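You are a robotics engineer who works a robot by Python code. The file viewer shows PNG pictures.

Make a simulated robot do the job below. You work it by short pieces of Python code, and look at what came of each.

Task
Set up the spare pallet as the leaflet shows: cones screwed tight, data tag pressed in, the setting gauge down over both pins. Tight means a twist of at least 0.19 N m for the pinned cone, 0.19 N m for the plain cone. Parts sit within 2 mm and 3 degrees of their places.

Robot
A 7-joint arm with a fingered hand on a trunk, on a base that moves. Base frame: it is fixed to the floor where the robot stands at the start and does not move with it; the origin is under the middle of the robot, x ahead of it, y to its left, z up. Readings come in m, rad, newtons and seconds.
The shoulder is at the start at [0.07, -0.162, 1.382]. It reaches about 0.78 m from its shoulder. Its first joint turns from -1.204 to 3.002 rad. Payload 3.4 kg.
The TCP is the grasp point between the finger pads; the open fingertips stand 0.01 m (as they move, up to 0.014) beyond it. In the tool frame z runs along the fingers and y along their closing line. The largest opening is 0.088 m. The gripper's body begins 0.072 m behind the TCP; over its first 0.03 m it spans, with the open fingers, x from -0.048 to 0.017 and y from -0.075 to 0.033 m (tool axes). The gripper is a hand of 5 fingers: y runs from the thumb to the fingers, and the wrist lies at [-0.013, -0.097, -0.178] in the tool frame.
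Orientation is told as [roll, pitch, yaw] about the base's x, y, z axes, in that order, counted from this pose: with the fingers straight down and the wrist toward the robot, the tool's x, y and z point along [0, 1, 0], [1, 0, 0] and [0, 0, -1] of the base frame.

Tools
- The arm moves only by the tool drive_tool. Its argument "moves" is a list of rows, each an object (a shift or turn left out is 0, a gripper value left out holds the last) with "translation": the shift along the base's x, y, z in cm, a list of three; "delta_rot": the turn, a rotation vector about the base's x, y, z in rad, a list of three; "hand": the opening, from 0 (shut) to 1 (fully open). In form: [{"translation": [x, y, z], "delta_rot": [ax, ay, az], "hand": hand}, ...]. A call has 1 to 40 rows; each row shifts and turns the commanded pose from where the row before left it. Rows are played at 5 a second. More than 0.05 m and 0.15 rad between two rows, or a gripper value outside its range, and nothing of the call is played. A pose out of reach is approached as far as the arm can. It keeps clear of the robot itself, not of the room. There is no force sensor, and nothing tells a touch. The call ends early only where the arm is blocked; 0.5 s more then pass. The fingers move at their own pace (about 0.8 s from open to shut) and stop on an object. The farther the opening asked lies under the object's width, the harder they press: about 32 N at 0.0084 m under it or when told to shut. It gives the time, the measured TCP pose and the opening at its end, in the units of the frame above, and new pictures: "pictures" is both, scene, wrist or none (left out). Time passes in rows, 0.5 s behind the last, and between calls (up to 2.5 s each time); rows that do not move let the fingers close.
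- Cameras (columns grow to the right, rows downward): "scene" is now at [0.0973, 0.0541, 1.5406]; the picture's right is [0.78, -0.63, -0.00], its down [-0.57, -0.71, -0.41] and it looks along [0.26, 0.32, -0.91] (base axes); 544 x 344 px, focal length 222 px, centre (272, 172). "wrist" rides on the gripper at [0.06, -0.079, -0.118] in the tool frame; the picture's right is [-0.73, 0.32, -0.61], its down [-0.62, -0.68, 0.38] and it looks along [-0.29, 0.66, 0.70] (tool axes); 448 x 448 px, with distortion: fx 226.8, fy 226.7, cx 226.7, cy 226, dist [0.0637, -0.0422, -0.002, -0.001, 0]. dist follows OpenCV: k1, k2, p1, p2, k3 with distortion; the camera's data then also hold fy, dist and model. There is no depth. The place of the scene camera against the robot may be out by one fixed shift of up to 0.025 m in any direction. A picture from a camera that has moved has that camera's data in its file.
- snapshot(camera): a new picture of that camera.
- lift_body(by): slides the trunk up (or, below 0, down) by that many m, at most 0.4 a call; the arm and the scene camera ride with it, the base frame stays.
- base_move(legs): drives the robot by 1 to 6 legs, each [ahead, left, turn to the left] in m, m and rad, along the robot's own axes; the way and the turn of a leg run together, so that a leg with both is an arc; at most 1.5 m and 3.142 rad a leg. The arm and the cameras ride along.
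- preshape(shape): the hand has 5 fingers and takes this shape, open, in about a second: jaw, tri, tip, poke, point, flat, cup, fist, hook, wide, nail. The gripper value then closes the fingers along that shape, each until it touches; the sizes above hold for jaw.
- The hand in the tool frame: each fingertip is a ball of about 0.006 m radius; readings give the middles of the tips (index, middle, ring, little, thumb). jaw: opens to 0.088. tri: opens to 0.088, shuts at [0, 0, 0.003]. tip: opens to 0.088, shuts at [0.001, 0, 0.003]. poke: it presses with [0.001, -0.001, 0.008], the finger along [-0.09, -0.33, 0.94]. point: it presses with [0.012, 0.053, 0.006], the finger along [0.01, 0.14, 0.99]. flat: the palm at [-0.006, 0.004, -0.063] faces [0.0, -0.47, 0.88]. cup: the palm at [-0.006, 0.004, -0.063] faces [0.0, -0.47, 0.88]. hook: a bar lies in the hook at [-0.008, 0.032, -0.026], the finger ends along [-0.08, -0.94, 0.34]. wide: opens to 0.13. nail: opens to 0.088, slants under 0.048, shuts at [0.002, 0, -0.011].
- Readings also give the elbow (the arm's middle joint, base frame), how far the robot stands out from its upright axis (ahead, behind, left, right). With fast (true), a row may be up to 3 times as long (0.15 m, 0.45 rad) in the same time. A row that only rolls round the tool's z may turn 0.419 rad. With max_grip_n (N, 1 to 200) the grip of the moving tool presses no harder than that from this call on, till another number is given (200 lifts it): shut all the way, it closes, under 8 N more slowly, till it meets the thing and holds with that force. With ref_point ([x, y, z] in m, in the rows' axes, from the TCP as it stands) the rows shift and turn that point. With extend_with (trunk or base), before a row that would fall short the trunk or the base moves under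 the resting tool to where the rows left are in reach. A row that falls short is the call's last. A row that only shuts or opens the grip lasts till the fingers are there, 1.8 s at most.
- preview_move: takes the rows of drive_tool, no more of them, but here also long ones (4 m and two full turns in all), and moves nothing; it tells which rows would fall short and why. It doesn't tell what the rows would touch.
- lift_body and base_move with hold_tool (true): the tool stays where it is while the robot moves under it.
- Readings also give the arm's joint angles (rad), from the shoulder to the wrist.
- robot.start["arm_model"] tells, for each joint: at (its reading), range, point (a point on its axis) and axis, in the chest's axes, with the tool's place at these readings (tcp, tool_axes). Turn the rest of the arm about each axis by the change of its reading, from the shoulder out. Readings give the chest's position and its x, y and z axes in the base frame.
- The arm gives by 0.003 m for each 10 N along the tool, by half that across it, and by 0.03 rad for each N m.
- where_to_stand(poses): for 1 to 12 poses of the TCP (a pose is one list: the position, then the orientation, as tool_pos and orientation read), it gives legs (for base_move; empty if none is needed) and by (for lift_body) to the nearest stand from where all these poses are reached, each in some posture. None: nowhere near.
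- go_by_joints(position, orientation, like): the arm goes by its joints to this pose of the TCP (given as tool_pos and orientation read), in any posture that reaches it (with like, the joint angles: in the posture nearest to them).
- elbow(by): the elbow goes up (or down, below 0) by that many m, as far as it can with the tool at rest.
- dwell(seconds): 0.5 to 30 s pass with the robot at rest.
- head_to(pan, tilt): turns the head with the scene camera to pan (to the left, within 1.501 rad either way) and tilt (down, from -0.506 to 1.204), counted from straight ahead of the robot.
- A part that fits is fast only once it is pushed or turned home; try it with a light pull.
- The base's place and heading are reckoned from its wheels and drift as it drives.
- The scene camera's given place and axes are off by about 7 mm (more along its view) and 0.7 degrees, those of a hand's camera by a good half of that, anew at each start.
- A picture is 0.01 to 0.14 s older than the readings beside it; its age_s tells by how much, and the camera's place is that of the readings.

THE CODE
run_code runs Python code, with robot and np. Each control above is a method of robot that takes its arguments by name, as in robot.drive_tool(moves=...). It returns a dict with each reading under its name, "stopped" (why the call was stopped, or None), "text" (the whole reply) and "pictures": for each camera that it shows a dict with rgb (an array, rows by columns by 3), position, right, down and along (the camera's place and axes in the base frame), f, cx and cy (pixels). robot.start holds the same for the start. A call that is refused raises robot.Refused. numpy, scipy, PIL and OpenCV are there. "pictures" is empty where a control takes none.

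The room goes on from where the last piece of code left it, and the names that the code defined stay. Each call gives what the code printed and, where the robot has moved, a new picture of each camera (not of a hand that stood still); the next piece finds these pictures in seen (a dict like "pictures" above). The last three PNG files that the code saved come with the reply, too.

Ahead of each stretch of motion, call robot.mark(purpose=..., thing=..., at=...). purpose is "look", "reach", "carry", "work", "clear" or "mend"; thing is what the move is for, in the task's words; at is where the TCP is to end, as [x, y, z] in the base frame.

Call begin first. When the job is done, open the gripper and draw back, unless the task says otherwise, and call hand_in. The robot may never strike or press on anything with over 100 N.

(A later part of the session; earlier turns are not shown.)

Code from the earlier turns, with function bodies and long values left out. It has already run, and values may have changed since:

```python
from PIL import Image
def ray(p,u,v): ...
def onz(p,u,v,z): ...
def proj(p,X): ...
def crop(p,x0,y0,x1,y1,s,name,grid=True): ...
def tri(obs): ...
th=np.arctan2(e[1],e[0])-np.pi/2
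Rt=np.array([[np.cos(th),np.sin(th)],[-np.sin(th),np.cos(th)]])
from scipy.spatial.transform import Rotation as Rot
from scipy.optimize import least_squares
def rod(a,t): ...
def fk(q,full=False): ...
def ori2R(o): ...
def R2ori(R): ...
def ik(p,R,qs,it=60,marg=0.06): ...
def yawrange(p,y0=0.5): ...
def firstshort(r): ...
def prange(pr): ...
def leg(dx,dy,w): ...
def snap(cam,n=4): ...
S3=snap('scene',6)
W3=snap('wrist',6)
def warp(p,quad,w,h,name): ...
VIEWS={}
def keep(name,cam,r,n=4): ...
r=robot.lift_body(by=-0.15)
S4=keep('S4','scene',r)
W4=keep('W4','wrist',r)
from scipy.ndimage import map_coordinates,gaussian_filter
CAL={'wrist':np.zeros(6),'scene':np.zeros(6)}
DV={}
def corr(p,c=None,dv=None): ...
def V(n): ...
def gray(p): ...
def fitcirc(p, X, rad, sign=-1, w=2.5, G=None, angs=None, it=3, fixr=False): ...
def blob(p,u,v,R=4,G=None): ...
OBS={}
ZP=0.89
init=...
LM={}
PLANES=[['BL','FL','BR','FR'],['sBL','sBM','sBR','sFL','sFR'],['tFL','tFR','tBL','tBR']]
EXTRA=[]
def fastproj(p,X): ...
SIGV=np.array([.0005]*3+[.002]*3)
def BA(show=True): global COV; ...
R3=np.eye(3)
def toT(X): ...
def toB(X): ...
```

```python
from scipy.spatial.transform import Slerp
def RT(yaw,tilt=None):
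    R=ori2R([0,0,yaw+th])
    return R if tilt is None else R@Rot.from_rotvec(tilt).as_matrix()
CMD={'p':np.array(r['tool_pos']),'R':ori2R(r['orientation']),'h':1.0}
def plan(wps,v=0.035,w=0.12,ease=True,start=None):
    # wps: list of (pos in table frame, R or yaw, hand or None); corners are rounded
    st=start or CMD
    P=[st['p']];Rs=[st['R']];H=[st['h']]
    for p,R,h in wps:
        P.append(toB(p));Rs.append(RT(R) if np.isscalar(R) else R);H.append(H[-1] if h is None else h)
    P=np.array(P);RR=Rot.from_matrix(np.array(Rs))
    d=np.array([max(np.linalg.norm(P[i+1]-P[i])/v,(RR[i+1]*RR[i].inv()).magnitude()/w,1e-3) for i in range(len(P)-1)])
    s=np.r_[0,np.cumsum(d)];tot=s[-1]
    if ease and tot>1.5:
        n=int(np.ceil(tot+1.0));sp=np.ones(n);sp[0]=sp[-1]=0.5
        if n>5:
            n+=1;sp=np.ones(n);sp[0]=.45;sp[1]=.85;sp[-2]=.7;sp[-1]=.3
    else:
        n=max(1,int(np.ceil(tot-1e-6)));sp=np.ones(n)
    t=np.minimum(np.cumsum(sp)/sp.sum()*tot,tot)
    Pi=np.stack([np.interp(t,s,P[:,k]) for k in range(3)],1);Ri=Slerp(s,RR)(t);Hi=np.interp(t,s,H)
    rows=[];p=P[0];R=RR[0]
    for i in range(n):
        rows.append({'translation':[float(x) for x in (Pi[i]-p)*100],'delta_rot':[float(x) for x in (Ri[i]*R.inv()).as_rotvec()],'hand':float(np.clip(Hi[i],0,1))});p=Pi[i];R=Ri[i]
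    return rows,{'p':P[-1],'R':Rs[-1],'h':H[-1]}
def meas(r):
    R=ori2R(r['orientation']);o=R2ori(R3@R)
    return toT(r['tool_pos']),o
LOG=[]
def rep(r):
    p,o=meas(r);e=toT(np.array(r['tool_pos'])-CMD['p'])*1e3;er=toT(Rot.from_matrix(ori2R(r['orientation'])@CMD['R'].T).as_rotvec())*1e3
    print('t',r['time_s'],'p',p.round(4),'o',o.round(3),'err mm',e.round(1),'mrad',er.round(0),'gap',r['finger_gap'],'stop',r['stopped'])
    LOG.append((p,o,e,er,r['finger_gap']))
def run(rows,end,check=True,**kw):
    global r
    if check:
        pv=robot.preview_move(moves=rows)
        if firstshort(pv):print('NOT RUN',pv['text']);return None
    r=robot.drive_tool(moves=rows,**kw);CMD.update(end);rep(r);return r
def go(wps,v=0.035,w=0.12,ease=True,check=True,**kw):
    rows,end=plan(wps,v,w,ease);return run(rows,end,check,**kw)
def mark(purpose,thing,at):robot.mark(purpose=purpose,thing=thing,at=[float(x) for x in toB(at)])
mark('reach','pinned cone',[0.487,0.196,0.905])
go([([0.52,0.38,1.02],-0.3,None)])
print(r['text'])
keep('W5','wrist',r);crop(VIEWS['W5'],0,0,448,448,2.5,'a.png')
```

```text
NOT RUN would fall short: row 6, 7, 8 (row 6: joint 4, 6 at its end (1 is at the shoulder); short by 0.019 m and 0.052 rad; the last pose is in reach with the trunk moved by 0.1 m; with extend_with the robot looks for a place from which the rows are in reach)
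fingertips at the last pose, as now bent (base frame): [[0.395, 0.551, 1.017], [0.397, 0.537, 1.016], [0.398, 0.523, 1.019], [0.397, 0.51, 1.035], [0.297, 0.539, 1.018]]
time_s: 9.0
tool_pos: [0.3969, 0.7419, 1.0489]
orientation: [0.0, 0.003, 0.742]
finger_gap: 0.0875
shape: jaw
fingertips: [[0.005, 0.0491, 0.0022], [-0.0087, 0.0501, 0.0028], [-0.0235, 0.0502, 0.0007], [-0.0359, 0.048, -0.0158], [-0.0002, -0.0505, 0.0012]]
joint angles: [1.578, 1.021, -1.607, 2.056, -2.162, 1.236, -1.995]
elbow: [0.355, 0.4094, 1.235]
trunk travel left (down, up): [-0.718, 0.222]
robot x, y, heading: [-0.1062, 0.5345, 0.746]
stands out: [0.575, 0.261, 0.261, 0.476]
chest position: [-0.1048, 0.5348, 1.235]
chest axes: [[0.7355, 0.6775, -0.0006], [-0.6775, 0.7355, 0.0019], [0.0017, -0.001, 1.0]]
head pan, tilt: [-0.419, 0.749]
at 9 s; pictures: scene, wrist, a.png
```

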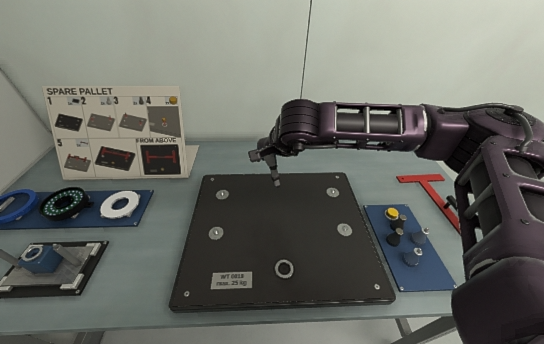

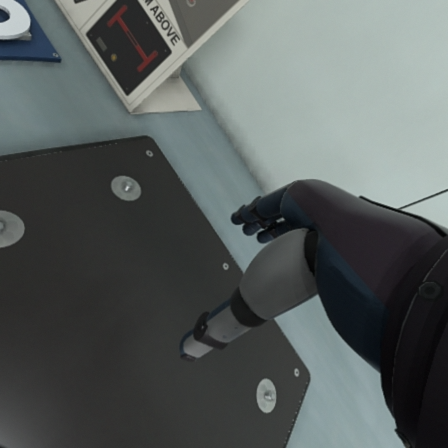

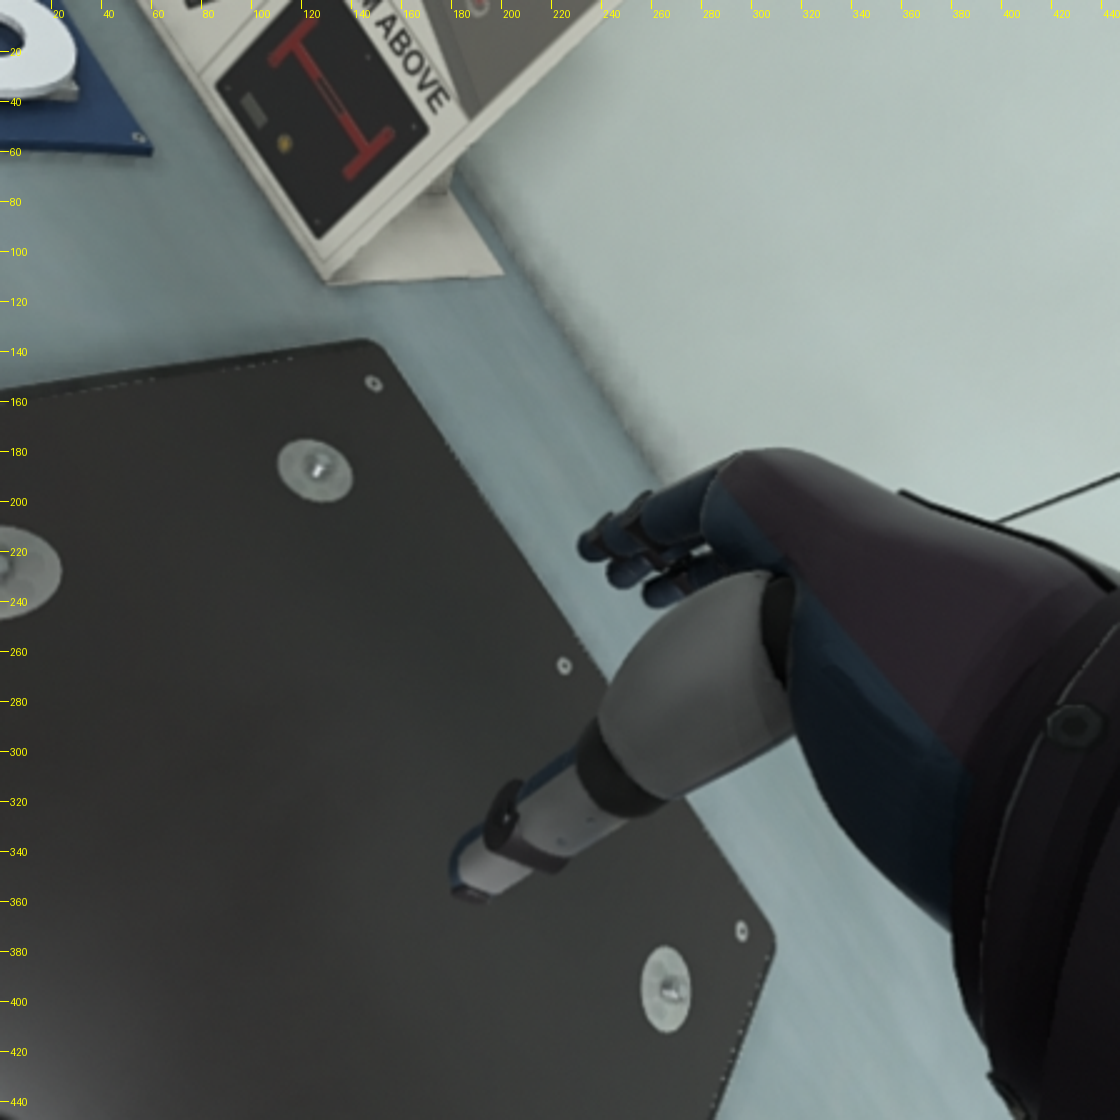

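```python
del VIEWS['W5']
def pv(wps,start=None,txt=False):
    rows=[];st=CMD
    for w in wps:
        p=toB(w[0]);R=RT(w[1]) if np.isscalar(w[1]) else w[1]
        rows.append({'translation':list((p-st['p'])*100),'delta_rot':list(Rot.from_matrix(R@st['R'].T).as_rotvec())});st={'p':p,'R':R}
    q=robot.preview_move(moves=rows);n=firstshort(q)
    return (n,q['text'][:260]) if txt else n
for y in(0,-0.4,-0.8,-1.2,-1.6,-2.0):
    print(y,pv([([0.60,0.36,1.0],y*0.4),([0.487,0.196,0.97],y),([0.487,0.196,0.9],y)],txt=True))
def yr(p,y0,pre=[]):
    out=[]
    for s in(-1,1):
        n=pv(pre+[(p,y0)]+[(p,y0+s*0.1*(i+1)) for i in range(28)])
        if n is not None and n<=len(pre)+1:return None
        out.append(round(y0+s*0.1*((n or len(pre)+30)-len(pre)-2),1))
    return out
for k,y0 in(('FL',0.4),('BL',0.3),('BR',-0.3),('FR',-0.4)):
    print(k,yr(np.r_[toT(LM[k])[:2],0.925],y0))
for y in(0.8,0.4,0,-0.4,-0.8,-1.2):print('sock',y,pv([([0.47,0.516,0.94],y),([0.47,0.516,0.9],y)],txt=True))
```

```text
0 (None, 'every row is in reach\nfingertips at the last pose, as now bent (base frame): [[0.426, 0.381, 0.897], [0.432, 0.369, 0.896], [0.437, 0.355, 0.899], [0.44, 0.343, 0.915], [0.335, 0.341, 0.898]]')
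-0.4 (None, 'every row is in reach\nfingertips at the last pose, as now bent (base frame): [[0.431, 0.362, 0.897], [0.432, 0.348, 0.896], [0.431, 0.334, 0.899], [0.429, 0.321, 0.915], [0.332, 0.36, 0.898]]')
-0.8 (2, 'would fall short: row 2 (row 2: joint 6 at its end (1 is at the shoulder); short by 0.169 m and 0.401 rad; another posture of the arm reaches the last pose; with extend_with the robot looks for a place from which the rows are in reach)\nfingertips at the last p')
-1.2 (2, 'would fall short: row 2, 3 (row 2: joint 3, 6 at its end (1 is at the shoulder); short by 0.192 m and 0.681 rad; another posture of the arm reaches the last pose; with extend_with the robot looks for a place from which the rows are in reach)\nfingertips at the ')
-1.6 (1, 'would fall short: row 1, 2, 3 (row 1: joint 3, 6 at its end (1 is at the shoulder); short by 0.014 m and 0.07 rad; another posture of the arm reaches the last pose; with extend_with the robot looks for a place from which the rows are in reach)\nfingertips at th')
-2.0 (1, 'would fall short: row 1, 2, 3 (row 1: joint 3, 6 at its end (1 is at the shoulder); short by 0.031 m and 0.175 rad; another posture of the arm reaches the last pose; with extend_with the robot looks for a place from which the rows are in reach)\nfingertips at t')
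FL [-1.4, 1.4]
BL [-1.0, 1.0]
BR [-1.9, 0.5]
FR [-0.7, 2.4]
sock 0.8 (1, 'would fall short: row 1 (row 1: joint 4 at its end (1 is at the shoulder); short by 0.021 m and 0.035 rad; another posture of the arm reaches the last pose; with extend_with the robot looks for a place from which the rows are in reach)\nfingertips at the last p')
sock 0.4 (1, 'would fall short: row 1, 2 (row 1: joint 4 at its end (1 is at the shoulder); short by 0.05 m and 0.0 rad; the last pose is in reach with the trunk moved by 0.05 m; with extend_with the robot looks for a place from which the rows are in reach)\nfingertips at th')
sock 0 (1, 'would fall short: row 1, 2 (row 1: joint 4, 6 at its end (1 is at the shoulder); short by 0.051 m and 0.087 rad; the last pose is in reach with the trunk moved by 0.1 m; with extend_with the robot looks for a place from which the rows are in reach)\nfingertips ')
sock -0.4 (1, 'would fall short: row 1, 2 (row 1: joint 3, 4, 6 at its end (1 is at the shoulder); short by 0.029 m and 0.105 rad; the last pose is in reach with the trunk moved by 0.15 m; with extend_with the robot looks for a place from which the rows are in reach)\nfingert')
sock -0.8 (None, 'every row is in reach\nfingertips at the last pose, as now bent (base frame): [[0.297, 0.635, 0.897], [0.293, 0.622, 0.896], [0.287, 0.609, 0.899], [0.279, 0.598, 0.915], [0.205, 0.672, 0.898]]')
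sock -1.2 (None, 'every row is in reach\nfingertips at the last pose, as now bent (base frame): [[0.288, 0.618, 0.897], [0.278, 0.608, 0.896], [0.268, 0.599, 0.899], [0.257, 0.592, 0.915], [0.217, 0.688, 0.898]]')
at 9 s; pictures: scene, wrist
```

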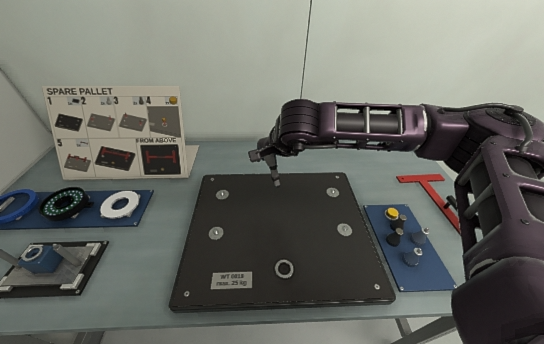

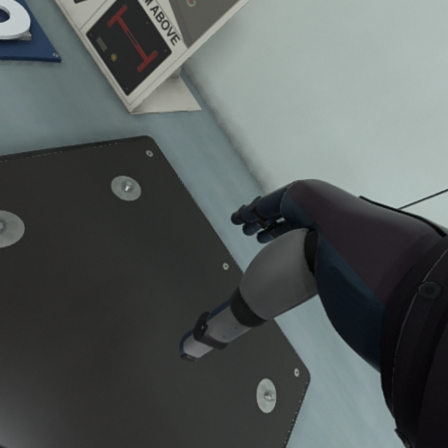

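```python
mark('reach','pinned cone',[0.487,0.196,0.905])
r=robot.preshape(shape='tri');print(r['fingertips'],r['finger_gap']);rep(r)
print(pv([([0.58,0.33,1.0],0.0),([0.487,0.196,0.97],-0.15),([0.487,0.196,0.9],-0.15)],txt=True))
go([([0.58,0.33,1.0],0.0,0.7)])
print(r['text'])
keep('W5','wrist',r);crop(VIEWS['W5'],0,0,448,448,2.5,'a.png')
```

```text
[[0.0074, 0.0479, 0.0014], [-0.0064, 0.0496, 0.0028], [-0.0211, -0.0067, -0.0443], [-0.0313, -0.0079, -0.0475], [-0.0002, -0.0505, 0.0012]] 0.0862
t 9.9 p [0.637  0.5499 1.0472] o [0.    0.003 0.373] err mm [-0.6  0.9 -1.7] mrad [0. 0. 0.] gap 0.0862 stop None
(None, 'every row is in reach\nfingertips at the last pose, as now bent (base frame): [[0.428, 0.376, 0.897], [0.432, 0.363, 0.896], [0.381, 0.337, 0.943], [0.381, 0.327, 0.946], [0.333, 0.348, 0.898]]')
t 12.9 p [0.5806 0.3296 0.9983] o [ 0.005 -0.004 -0.001] err mm [ 0.6 -0.4 -1.7] mrad [ 5. -4. -1.] gap 0.0625 stop None
time_s: 12.9
tool_pos: [0.4228, 0.5167, 0.9983]
orientation: [0.005, -0.004, 0.368]
finger_gap: 0.0625
shape: tri
fingertips: [[0.0067, 0.0365, 0.0046], [-0.0077, 0.0358, 0.0023], [-0.0212, -0.0062, -0.0464], [-0.0304, -0.0073, -0.0524], [-0.0002, -0.0386, 0.0025]]
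joint angles: [1.408, 1.703, -1.651, 2.311, -2.334, 1.075, -1.927]
elbow: [0.2541, 0.2285, 1.2306]
joints allow a turn about the tool's z of: [0.349, -0.524]
trunk travel left (down, up): [-0.718, 0.222]
robot x, y, heading: [-0.1062, 0.5345, 0.746]
stands out: [0.433, 0.261, 0.261, 0.539]
chest position: [-0.1066, 0.5335, 1.2303]
chest axes: [[0.7355, 0.6775, 0.0001], [-0.6775, 0.7355, 0.0024], [0.0015, -0.0018, 1.0]]
head pan, tilt: [-0.419, 0.749]
at 13 s; pictures: scene, wrist, a.png
```

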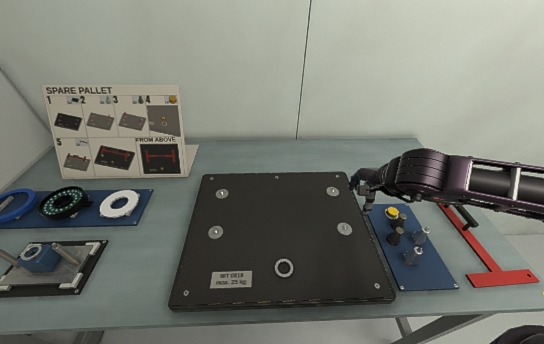

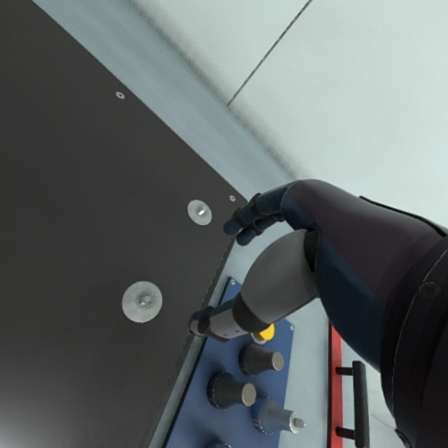

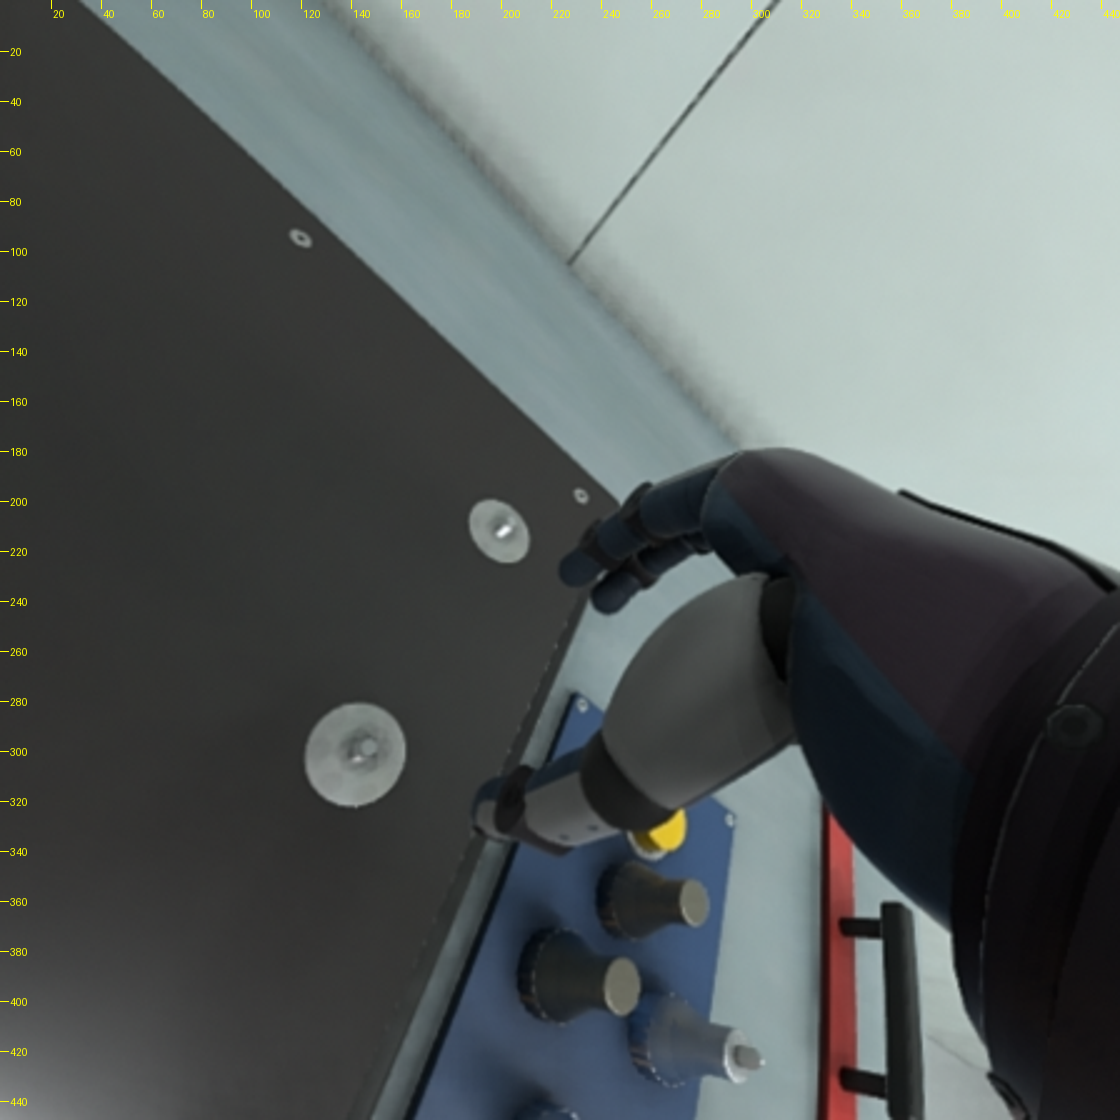

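```python
keep('S5','scene',r)
crop(VIEWS['W5'],195,315,325,448,9,'a.png');crop(VIEWS['W5'],112,272,172,332,14,'b.png')
DISC={'BL':.0193,'FL':.0193,'BR':.0193,'FR':.0193}
def addobs(vn,names,rad={},show=True):
    p=V(vn);H,Wd=p['rgb'].shape[:2]
    for k in names:
        uv=proj(p,LM[k])[0]
        if not(3<uv[0]<Wd-4 and 3<uv[1]<H-4):print(k,'out');continue
        if k[0] in 'st' and k not in('sock','tag'):
            R=int(np.clip(round(0.0075*p['f']/((LM[k]-p['position'])@p['along'])+1.5),3,14))
            b=blob(p,*uv,R=R)
            if b is None:continue
            OBS[vn,k]=(b,0.3 if k[0]=='s' else 0.5);
            if show:print(vn,k,uv.round(1),'->',b.round(2))
        else:
            rr=rad.get(k,DISC.get(k,0.009))
            f=fitcirc(p,LM[k],rr,w=4 if p['cam']=='wrist' else 2)
            if f is None:print(k,'fail');continue
            OBS[vn,k]=(f['uv'],0.2 if (f['n']>55 and k in DISC) else 0.5)
            if show:print(vn,k,uv.round(1),'->',f['uv'].round(2),'r',round(f['r'],4),round(f['rms'],2),f['n'])
def overlay(vn,name,names=None,box=None,s=2.5,circ=[]):
    from PIL import ImageDraw
    p=V(vn) if isinstance(vn,str) else vn;H,Wd=p['rgb'].shape[:2];box=box or (0,0,Wd,H)
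    im=crop(p,*box,s,name);d=ImageDraw.Draw(im)
    f=lambda uv:((uv[0]-box[0]+.5)*s,(uv[1]-box[1]+.5)*s)
    for k in (LM if names is None else names):
        if (LM[k]-p['position'])@p['along']<0.03:continue
        x,y=f(proj(p,LM[k])[0]);d.ellipse([x-2,y-2,x+2,y+2],fill=(255,0,0));d.text((x+5,y),k,fill=(255,80,80))
    A=np.linspace(0,2*np.pi,40,endpoint=False)
    for X,rad in circ:
        for uv in proj(p,np.array(X)+rad*np.stack([np.cos(A),np.sin(A),0*A],1)):
            x,y=f(uv);d.ellipse([x-1,y-1,x+1,y+1],fill=(0,255,0))
    im.save(name)
del OBS['S3','tFR'],OBS['S4','tFR']
addobs('S5',['BL','FL','BR','FR','sBL','sBM','sBR','sFL','sFR','tFL','tBL'])
addobs('W5',['BR','FR','sBM','sBR','tBL'])
BA()
overlay('W5','c.png')
```

```text
S5 BL [221.5 193.3] -> [221.56 193.18] r 0.0195 0.12 72
S5 FL [215.  231.8] -> [215.22 231.67] r 0.0195 0.11 72
S5 BR [332.1 190.9] -> [332.26 190.96] r 0.0195 0.12 72
S5 FR [344.  228.3] -> [344.14 228.21] r 0.0194 0.12 72
S5 sBL [211.2 178.2] -> [211.27 178.08]
S5 sBM [276.1 177. ] -> [276.25 176.77]
S5 sBR [336.8 175.8] -> [336.84 175.7 ]
S5 sFL [185.5 292.7] -> [185.7  292.52]
S5 sFR [376.7 285.5] -> [376.75 285.36]
S5 tFL [401.6 287.3] -> [401.7  287.14]
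S5 tBL [365.2 202.4] -> [361.69 200.77]
W5 BR [199.1 210.5] -> [199.63 211.88] r 0.0192 0.02 72
W5 FR [142.8 297.9] -> [142.72 300.58] r 0.0192 0.12 72
W5 sBM [119.7  94. ] -> [119.81  94.91]
W5 sBR [231.2 196.8] -> [231.96 197.92]
W5 tBL [235.1 274.4] -> [241.93 271.66]
cost 74.3 dof 90
wrist [-1.2 -1.1 -2.5 -5.  -6.4  1.6] +- [3.3 3.1 3.5 4.  4.3 4. ]
scene [-13.9  16.6  10.8  -5.5  14.2  -8.2]
S3 rms 0.36 dv [-0.   0.   0.1 -0.1 -0.5 -0.2] [('tBL', [0.3, -1.7])]
S4 rms 0.53 dv [ 0.1 -0.  -0.1 -0.1  0.2  0.2] [('tBL', [-0.5, -2.4])]
S5 rms 0.76 dv [-0.1  0.   0.  -0.2  0.2 -0.1] [('tBL', [3.5, -0.7])]
W3 rms 0.05 dv [-0.1  0.   0.   0.3  0.6 -0.1] []
W4 rms 0.08 dv [ 0.  -0.2  0.2 -1.1 -0.9  0.2] []
W5 rms 0.89 dv [ 0.1  0.1 -0.2  0.9  0.7 -0.3] [('tBL', [-2.7, 0.7])]
BL [0.707  0.6901 0.8838] [3.5 3.5 4.2]
BR [0.7038 0.3431 0.8837] [3.6 3.7 4.2]
FL [0.5717 0.6914 0.8837] [3.2 3.  4.2]
FR [0.5681 0.3441 0.8838] [3.2 3.3 4.2]
sBL [0.7748 0.7317 0.8838] [3.8 3.8 4.2]
sBM [0.7728 0.5163 0.8839] [3.6 3.8 4.2]
sBR [0.7709 0.3106 0.8839] [3.9 4.  4.3]
sFL [0.4237 0.7345 0.8839] [2.9 2.8 4.3]
sFR [0.4198 0.3128 0.8839] [3.  3.1 4.3]
sock [0.4664 0.5185 0.8907] [4.2 2.9 9.2]
tBL [0.6771 0.2409 0.8661] [ 9.3  4.8 10.7]
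tFL [0.4194 0.248  0.8661] [ 5.6  5.1 10.7]
at 13 s; pictures: a.png, b.png, c.png
```

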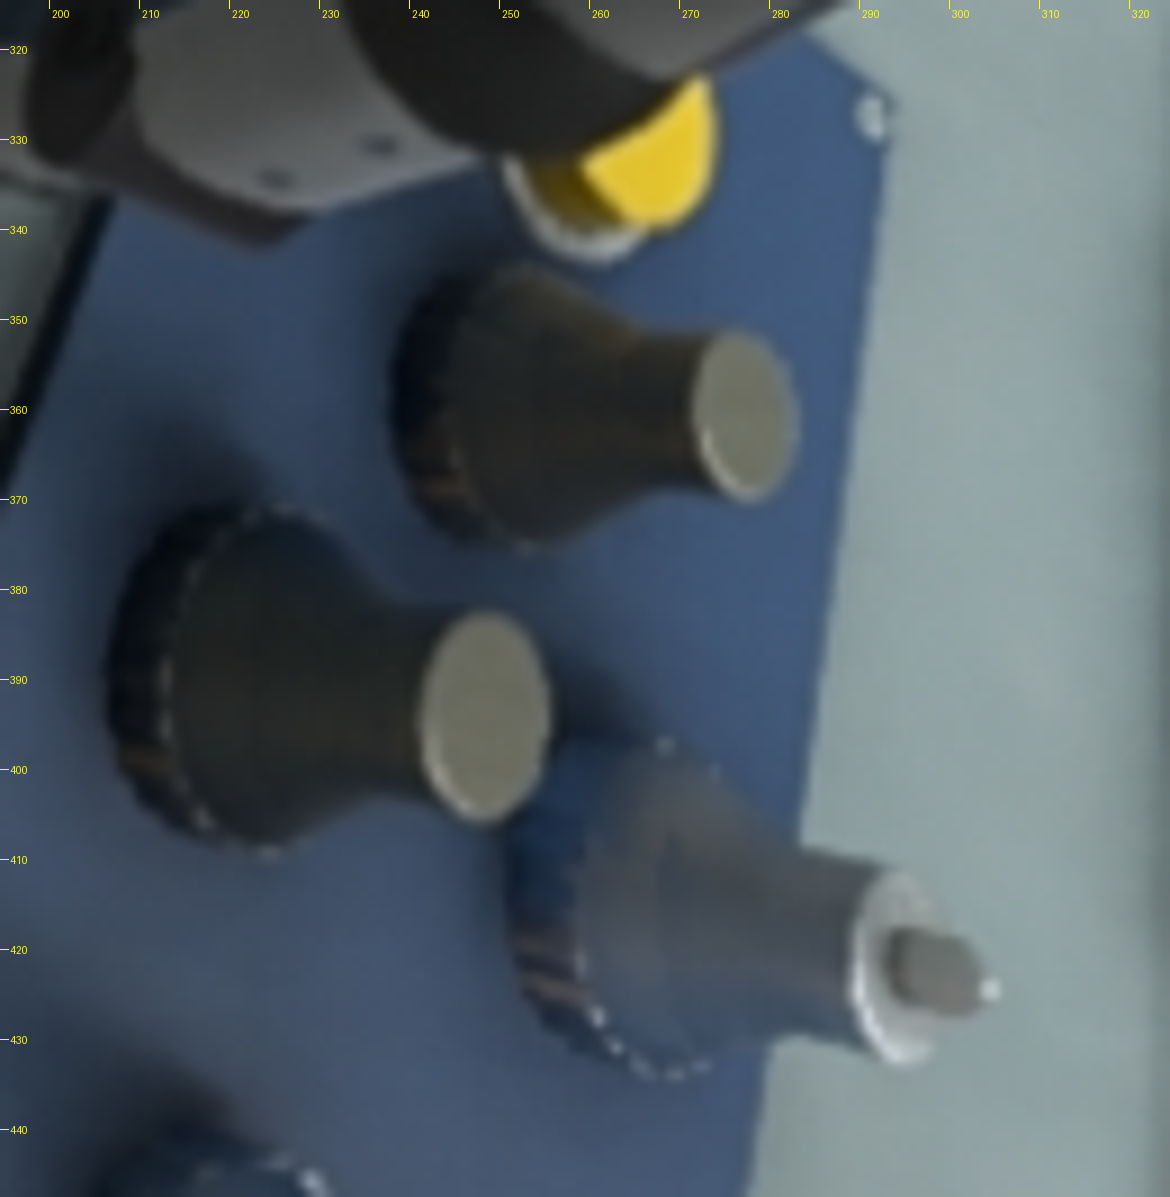

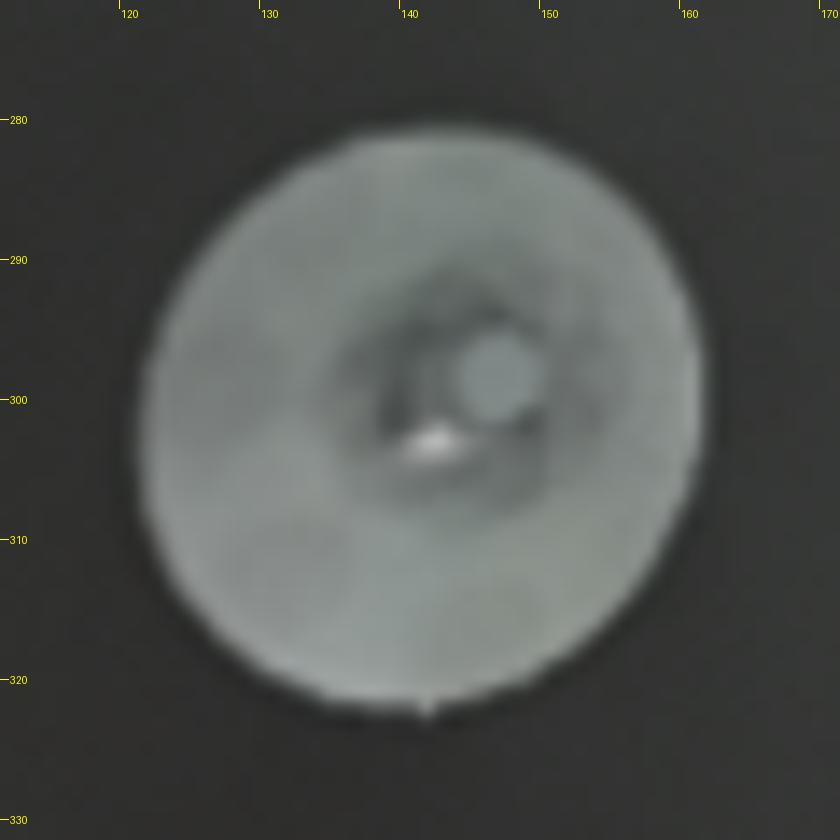

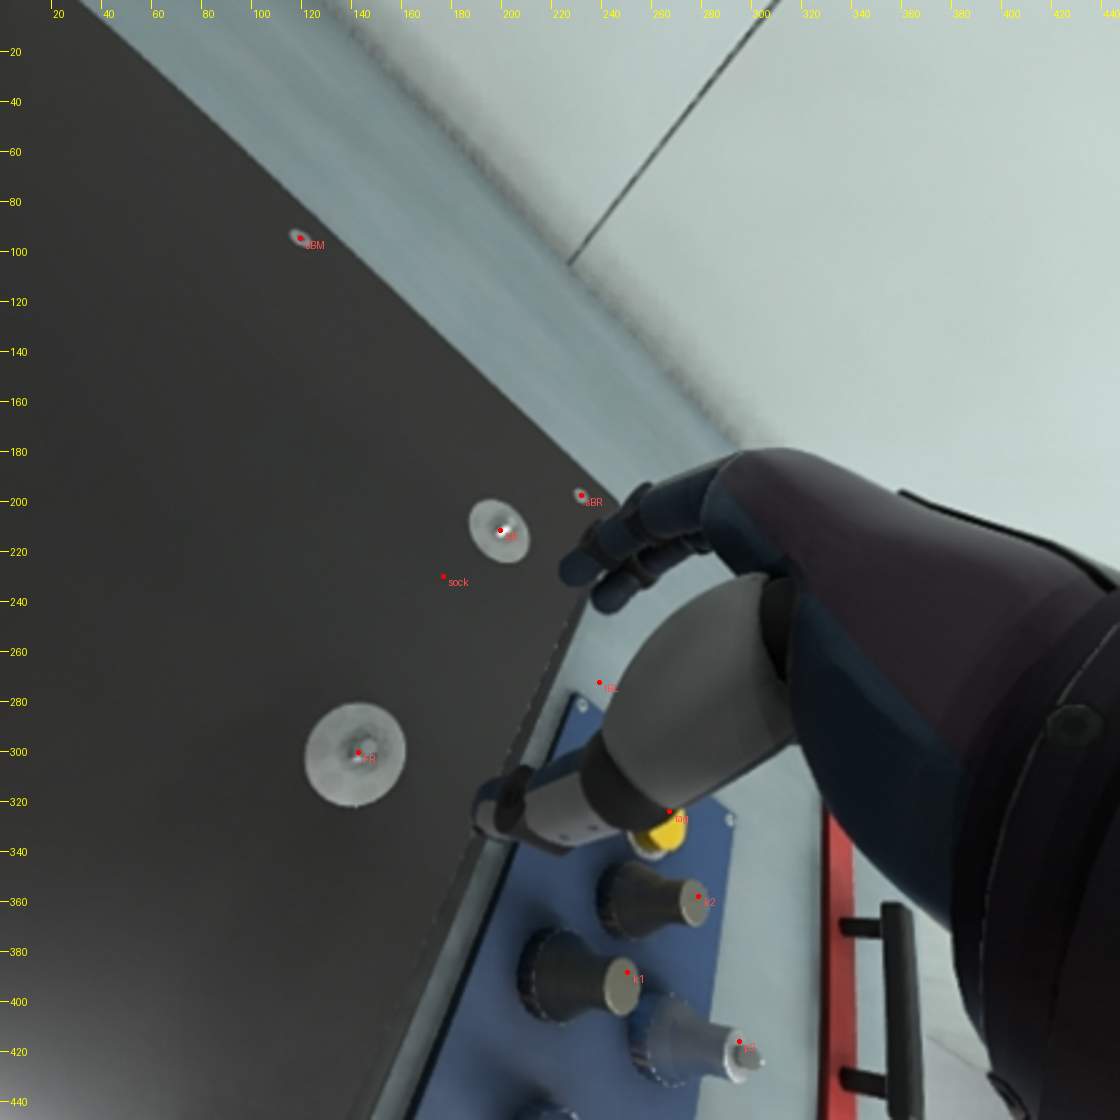

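```python
for v in('S3','S4','S5','W5'):OBS.pop((v,'tBL'),None)
OBS['W5','tBL']=(np.array([232.3,281.8]),0.6)
OBS['S3','tBL']=(np.array([352.6,232.]),0.6);OBS['S4','tBL']=(np.array([365.5,206.]),0.6)
for k,uv in(('k1',(248.2,394.2)),('k2',(276.8,360.7)),('p2',(294.5,422))):
    LM[k]=onz(V('W5'),*uv,0.913)
addobs('W5',['k1','k2'])
OBS['W5','p2']=(np.array([294.6,422.]),0.7)
for v in('S3','S4','S5'):addobs(v,['k1','k2','p1','p2'],show=False)
for v in('S3','S4','S5'):OBS.pop((v,'p2'))
PLANES.append(['k1','k2','p1','p2'])
BA()
p1=toT(LM['p1'])
go([([p1[0],p1[1],0.955],-0.15,0.5)])
print(r['text'])
keep('W6','wrist',r);overlay('W6','a.png')
```

```text
W5 k1 [248.2 394.2] -> [248.53 393.93] r 0.0089 0.12 72
W5 k2 [276.8 360.7] -> [277.48 360.59] r 0.0091 0.13 72
cost 11.8 dof 108
wrist [-1.4 -1.2 -2.5 -4.5 -4.9  1.5] +- [3.3 3.1 3.4 4.  4.2 4. ]
scene [-12.9  15.4  10.9  -6.6  13.2  -7.3]
S3 rms 0.09 dv [ 0.  -0.   0.  -0.2 -0.6 -0.3] []
S4 rms 0.06 dv [ 0.   0.  -0.1 -0.1  0.3  0.1] []
S5 rms 0.05 dv [-0.1  0.   0.  -0.1  0.3  0. ] []
W3 rms 0.06 dv [-0.2  0.   0.1  0.3  0.9 -0.2] []
W4 rms 0.06 dv [ 0.1 -0.1  0.1 -1.  -0.9 -0. ] []
W5 rms 0.06 dv [ 0.1  0.1 -0.2  0.7  0.3  0.1] []
BL [0.7075 0.6901 0.8839] [3.5 3.5 4.2]
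BR [0.7042 0.343  0.8838] [3.5 3.7 4.2]
FL [0.5722 0.6913 0.8838] [3.2 3.  4.2]
FR [0.5685 0.3439 0.8839] [3.1 3.3 4.2]
k1 [0.5392 0.2166 0.915 ] [3.4 3.6 4.4]
k2 [0.5811 0.1866 0.915 ] [3.6 3.8 4.4]
p1 [0.4834 0.1979 0.915 ] [3.5 3.5 4.4]
p2 [0.5383 0.1489 0.915 ] [3.7 4.1 4.4]
sBL [0.7754 0.7316 0.884 ] [3.7 3.8 4.2]
sBM [0.7733 0.5162 0.884 ] [3.6 3.8 4.2]
sBR [0.7714 0.3104 0.884 ] [3.8 4.  4.2]
sFL [0.4241 0.7345 0.884 ] [2.9 2.8 4.2]
sFR [0.4201 0.3126 0.884 ] [3.  3.1 4.2]
sock [0.4667 0.5183 0.891 ] [4.2 2.9 9.1]
tBL [0.6563 0.2476 0.8683] [ 8.5  4.7 10.5]
tFL [0.4191 0.2489 0.8683] [ 5.5  5.  10.5]
t 14.8 p [0.4833 0.1975 0.9565] o [ 0.    -0.001 -0.15 ] err mm [-0.1 -0.4  1.5] mrad [-0. -1.  0.] gap 0.0433 stop None
time_s: 14.8
tool_pos: [0.3797, 0.3584, 0.9565]
orientation: [0.0, -0.001, 0.219]
finger_gap: 0.0433
shape: tri
fingertips: [[0.0077, 0.0281, 0.0033], [-0.0075, 0.0284, 0.003], [-0.0213, -0.0059, -0.0472], [-0.0319, -0.008, -0.0526], [-0.0003, -0.0286, 0.0022]]
joint angles: [1.354, 2.187, -1.887, 2.316, -2.461, 0.707, -2.047]
elbow: [0.1196, 0.1647, 1.2501]
joints allow a turn about the tool's z of: [0.698, -0.349]
trunk travel left (down, up): [-0.718, 0.222]
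robot x, y, heading: [-0.1062, 0.5345, 0.746]
stands out: [0.287, 0.261, 0.261, 0.514]
chest position: [-0.1061, 0.5342, 1.227]
chest axes: [[0.7355, 0.6775, 0.0007], [-0.6775, 0.7355, 0.0025], [0.0012, -0.0024, 1.0]]
head pan, tilt: [-0.419, 0.749]
at 15 s; pictures: scene, wrist, a.png
```

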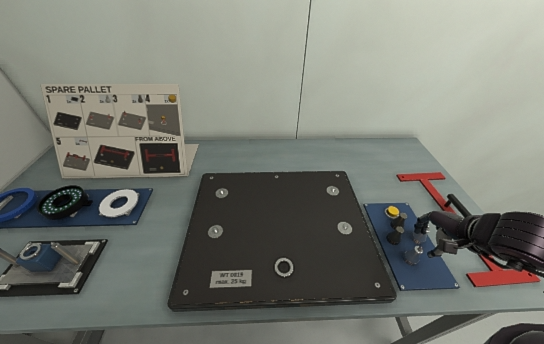

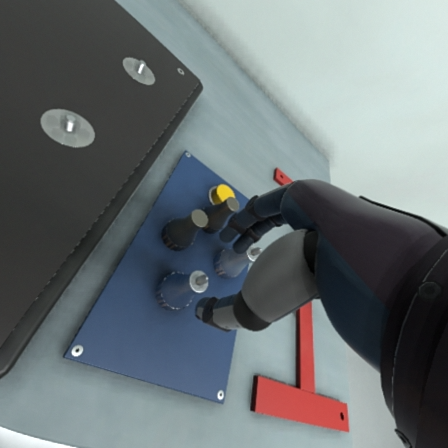

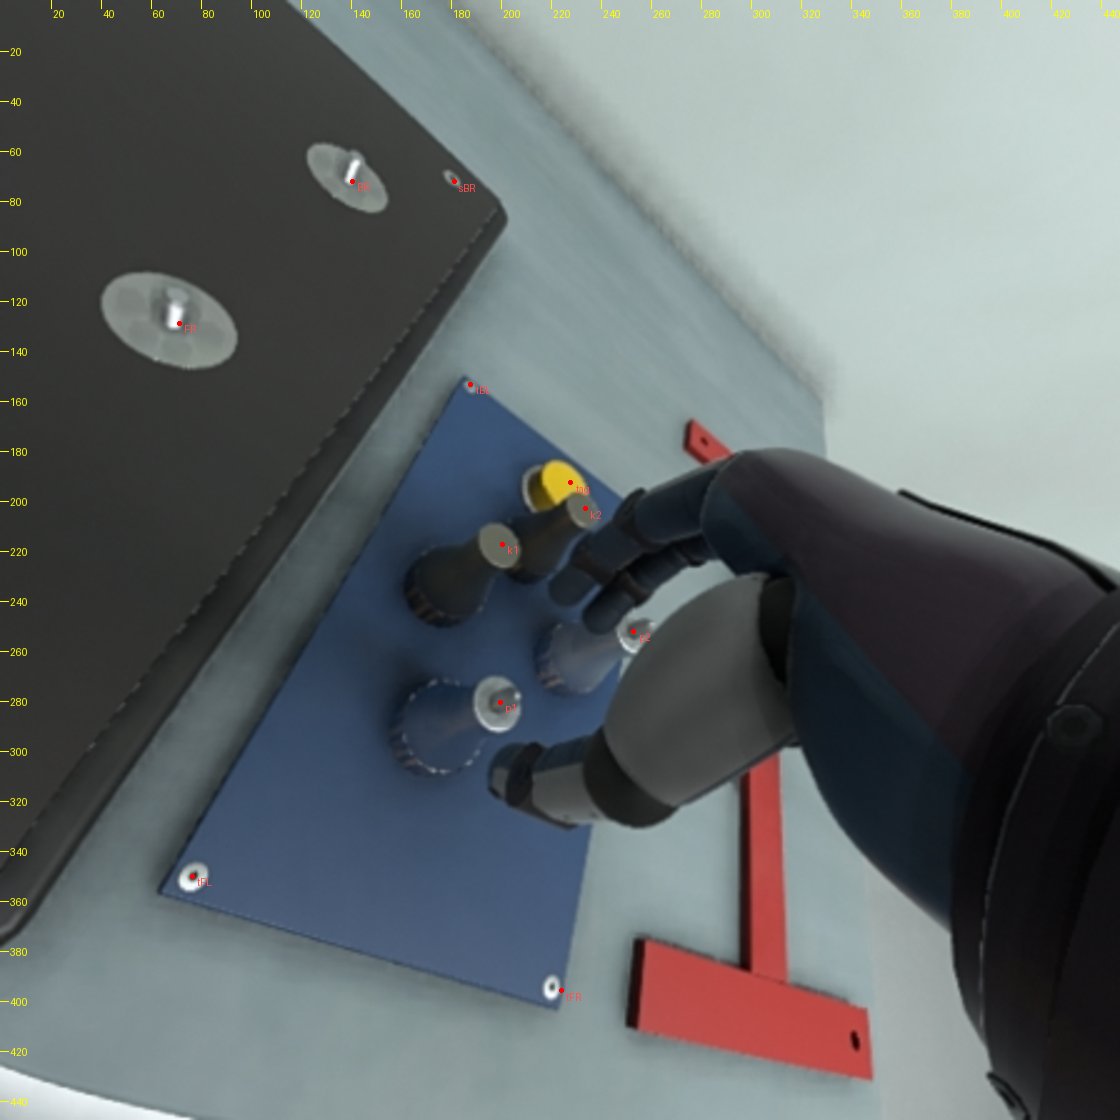

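```python
keep('S6','scene',r)
addobs('W6',['BR','FR','sBR','tFL','k1','p1'])
OBS['W6','tBL']=(np.array([187.6,154.]),0.6)
addobs('S6',['BL','FL','BR','FR','sBL','sBM','sBR','sFL','sFR','tFL'],show=False)
BA()
def tipsB(p):return p['tool']+p['tips']@ori2R(p['ori']).T
def drawtips(vn,name,box,s,circ=[]):
    from PIL import ImageDraw
    overlay(vn,name,names=[],box=box,s=s,circ=circ);p=V(vn) if isinstance(vn,str) else vn
    im=Image.open(name);d=ImageDraw.Draw(im)
    for X in tipsB(p)[[0,1,4]]:
        uv=proj(p,X)[0];rr=0.006*p['f']/np.linalg.norm(X-p['position'])*s;x,y=(uv[0]-box[0]+.5)*s,(uv[1]-box[1]+.5)*s
        d.ellipse([x-rr,y-rr,x+rr,y+rr],outline=(255,0,0))
    im.save(name)
c=LM['p1'];up=np.array([0,0,1.])
drawtips('W6','a.png',(145,195,265,335),8,circ=[(c,.009),(c-up*0.05,.017),(c-up*0.039,.017),(c-up*.015,.009)])
overlay('W6','b.png',names=[],box=(35,95,105,155),s=14,circ=[(LM['FR'],.004),(LM['FR']+up*0.008,.003)])
```

```text
W6 BR [140.4  71.9] -> [139.01  70.79] r 0.0192 0.11 70
W6 FR [ 71.2 128.8] -> [ 68.76 127.51] r 0.0192 0.06 72
W6 sBR [181.3  72.3] -> [180.46  70.75]
W6 tFL [ 76.4 350. ] -> [ 76.73 350.87]
W6 k1 [200.4 217.2] -> [199.47 217.63] r 0.009 0.13 72
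W6 p1 [199.7 280.4] -> [198.68 280.9 ] r 0.0089 0.11 71
cost 22.0 dof 142
wrist [-1.6 -1.7 -2.4 -6.6 -3.6  3.9] +- [3.2 3.  3.4 3.3 3.5 3.4]
scene [-15.   15.1  11.7  -6.8  16.3  -5.3]
S3 rms 0.1 dv [ 0.   0.   0.  -0.2 -0.5 -0.3] []
S4 rms 0.07 dv [ 0.  -0.  -0.1 -0.1  0.2 -0.1] []
S5 rms 0.08 dv [-0.1  0.   0.1 -0.1  0.2 -0.2] []
S6 rms 0.24 dv [ 0.   0.  -0.1 -0.1  0.1  0.3] [('tFL', [0.0, -1.0])]
W3 rms 0.06 dv [-0.1  0.  -0.   0.3  0.7 -0.2] []
W4 rms 0.06 dv [ 0.1 -0.2  0.3 -1.  -1.4 -0.1] []
W5 rms 0.08 dv [-0.2  0.2 -0.1  1.5  0.7  0.5] []
W6 rms 0.11 dv [ 0.2 -0.1 -0.1 -0.5  0.3 -0.7] []
BL [0.7077 0.6897 0.8847] [3.3 3.4 4. ]
BR [0.7033 0.3434 0.8847] [3.4 3.7 4. ]
FL [0.5727 0.6915 0.8847] [3.  2.9 4. ]
FR [0.568  0.3448 0.8848] [3.  3.2 4. ]
k1 [0.5388 0.2168 0.9143] [3.2 3.4 4.1]
k2 [0.5807 0.1866 0.9143] [3.4 3.6 4.1]
p1 [0.4831 0.1982 0.9143] [3.2 3.2 4.1]
p2 [0.5377 0.149  0.9143] [3.5 3.7 4.1]
sBL [0.7754 0.7308 0.885 ] [3.5 3.6 4.1]
sBM [0.7726 0.5159 0.885 ] [3.4 3.7 4.1]
sBR [0.7701 0.3108 0.8851] [3.7 4.  4.1]
sFL [0.4251 0.7351 0.8851] [2.6 2.5 4.1]
sFR [0.4197 0.3142 0.8851] [2.8 2.9 4.1]
sock [0.4669 0.5192 0.8917] [4.1 2.7 9. ]
tBL [0.6582 0.246  0.8649] [3.6 3.7 4.2]
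tFL [0.4191 0.2482 0.8649] [2.8 3.  4.2]
at 15 s; pictures: a.png, b.png
```

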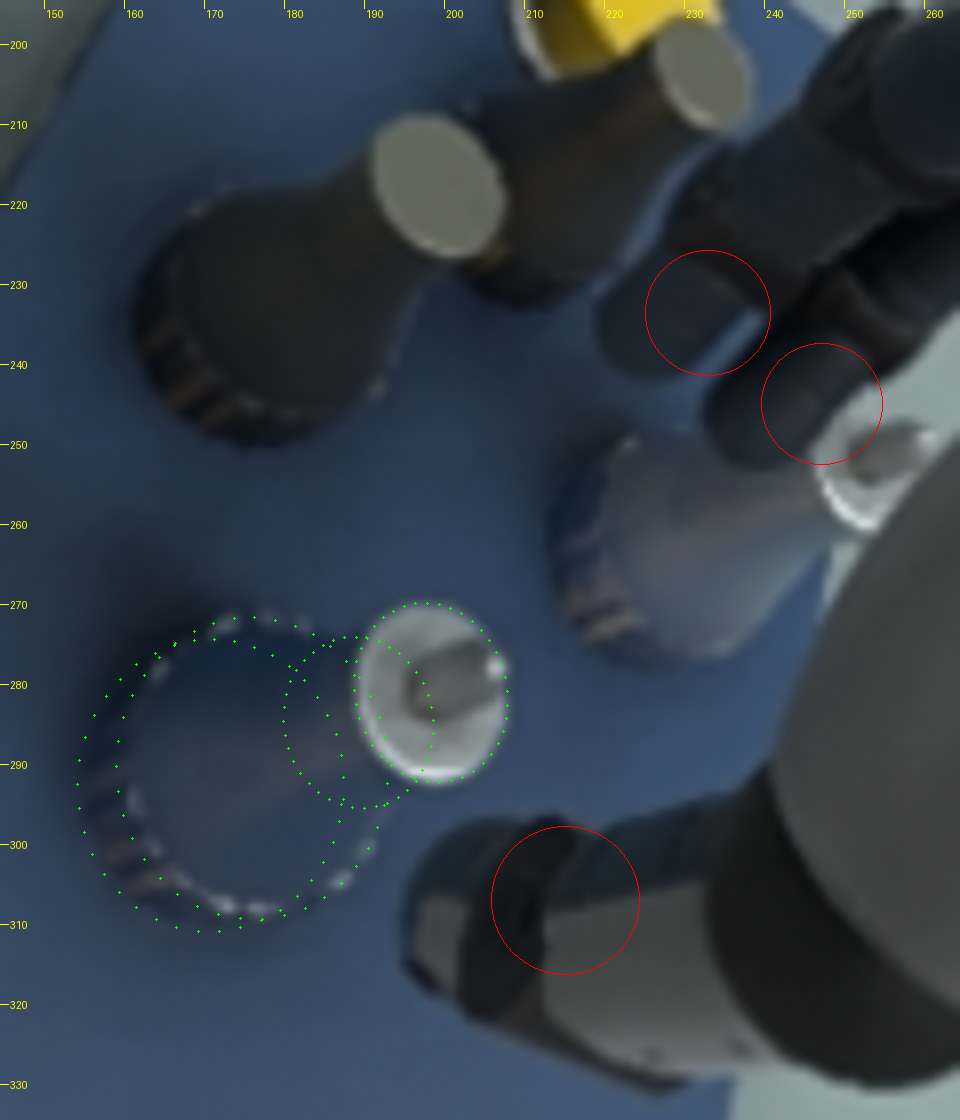

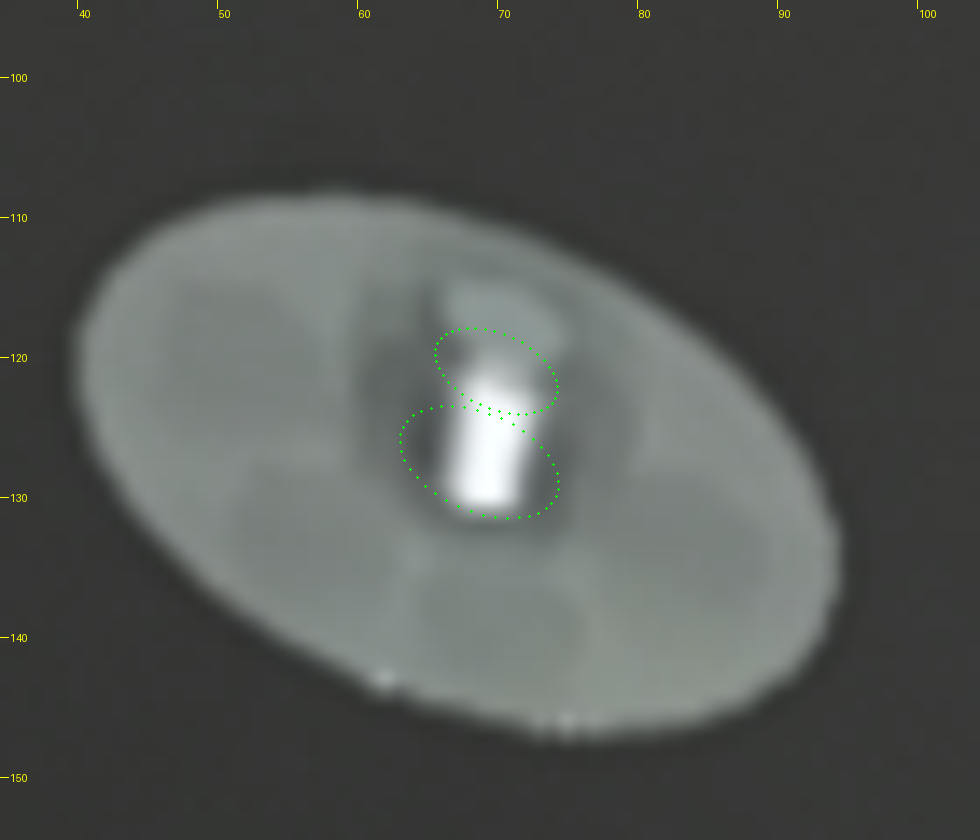

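```python
OBS.pop(('S6','tFL'))
SIGV=np.array([.0002]*3+[.001]*3)
for k in OBS:OBS[k]=(OBS[k][0],OBS[k][1]*0.6)
SS=0.6
BA()
c=LM['p2'];c2=LM['k1']
prof=[(0,.009),(.018,.009),(.039,.016),(.05,.016)]
overlay('W5','a.png',names=[],box=(195,360,315,448),s=11,circ=[(x-up*h,rr) for x in(c,c2) for h,rr in prof])
drawtips('W5','b.png',(180,195,270,345),7)
p=VIEWS['W6'];Rr=ori2R(p['ori']);print(Rr.T@(p['position']-p['tool']))
for n in('W3','W4','W5','W6'):
    p=VIEWS[n];Rr=ori2R(p['ori']);print((Rr.T@(p['position']-p['tool'])).round(4),(Rr.T@p['along']).round(4))
```

```text
cost 38.2 dof 140
wrist [-1.4 -0.1 -2.9 -9.4 -2.4  6.1] +- [2.8 2.7 3.  2.6 2.4 2.8]
scene [-15.6  15.6  11.6  -7.2  20.4  -3.4]
S3 rms 0.1 dv [ 0.   0.   0.  -0.  -0.5 -0. ] []
S4 rms 0.05 dv [ 0.  -0.  -0.  -0.1  0.2  0. ] []
S5 rms 0.06 dv [-0.  -0.   0.  -0.1  0.2 -0.1] []
S6 rms 0.05 dv [-0.   0.  -0.   0.1  0.2 -0. ] []
W3 rms 0.07 dv [-0.   0.  -0.   0.5  0.7  0.1] []
W4 rms 0.07 dv [ 0.1 -0.1  0.2 -0.9 -1.5 -0.1] []
W5 rms 0.07 dv [-0.1  0.1 -0.   1.2  0.7  0.5] []
W6 rms 0.09 dv [ 0.1 -0.1 -0.1 -0.6  0.1 -0.7] []
BL [0.7069 0.6875 0.8848] [2.2 2.9 3.9]
BR [0.7014 0.3414 0.8847] [2.2 3.2 3.9]
FL [0.5721 0.6897 0.8848] [2.  2.4 3.9]
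FR [0.5663 0.3434 0.8849] [2.  2.8 3.9]
k1 [0.5366 0.2156 0.9146] [2.1 2.9 3.9]
k2 [0.5784 0.1853 0.9146] [2.3 3.1 3.9]
p1 [0.4809 0.1973 0.9146] [2.1 2.8 3.9]
p2 [0.5352 0.1479 0.9146] [2.4 3.1 3.9]
sBL [0.7748 0.7283 0.885 ] [2.4 3.1 4. ]
sBM [0.7714 0.5135 0.885 ] [2.3 3.3 4. ]
sBR [0.768  0.3086 0.8852] [2.4 3.5 4. ]
sFL [0.4249 0.734  0.8851] [1.8 1.9 4. ]
sFR [0.4179 0.3133 0.8851] [1.9 2.4 4. ]
sock [0.4658 0.5182 0.892 ] [2.5 2.3 6.2]
tBL [0.6556 0.2445 0.8657] [2.3 3.2 4. ]
tFL [0.4173 0.2475 0.8657] [1.9 2.5 4. ]
[ 0.06274179 -0.08201406 -0.11678207]
[ 0.0596 -0.079  -0.1181] [-0.2884  0.6583  0.6952]
[ 0.0617 -0.0786 -0.1165] [-0.2886  0.6584  0.695 ]
[ 0.0612 -0.081  -0.1183] [-0.2894  0.6567  0.6964]
[ 0.0627 -0.082  -0.1168] [-0.289   0.6572  0.6961]
at 15 s; pictures: a.png, b.png
```

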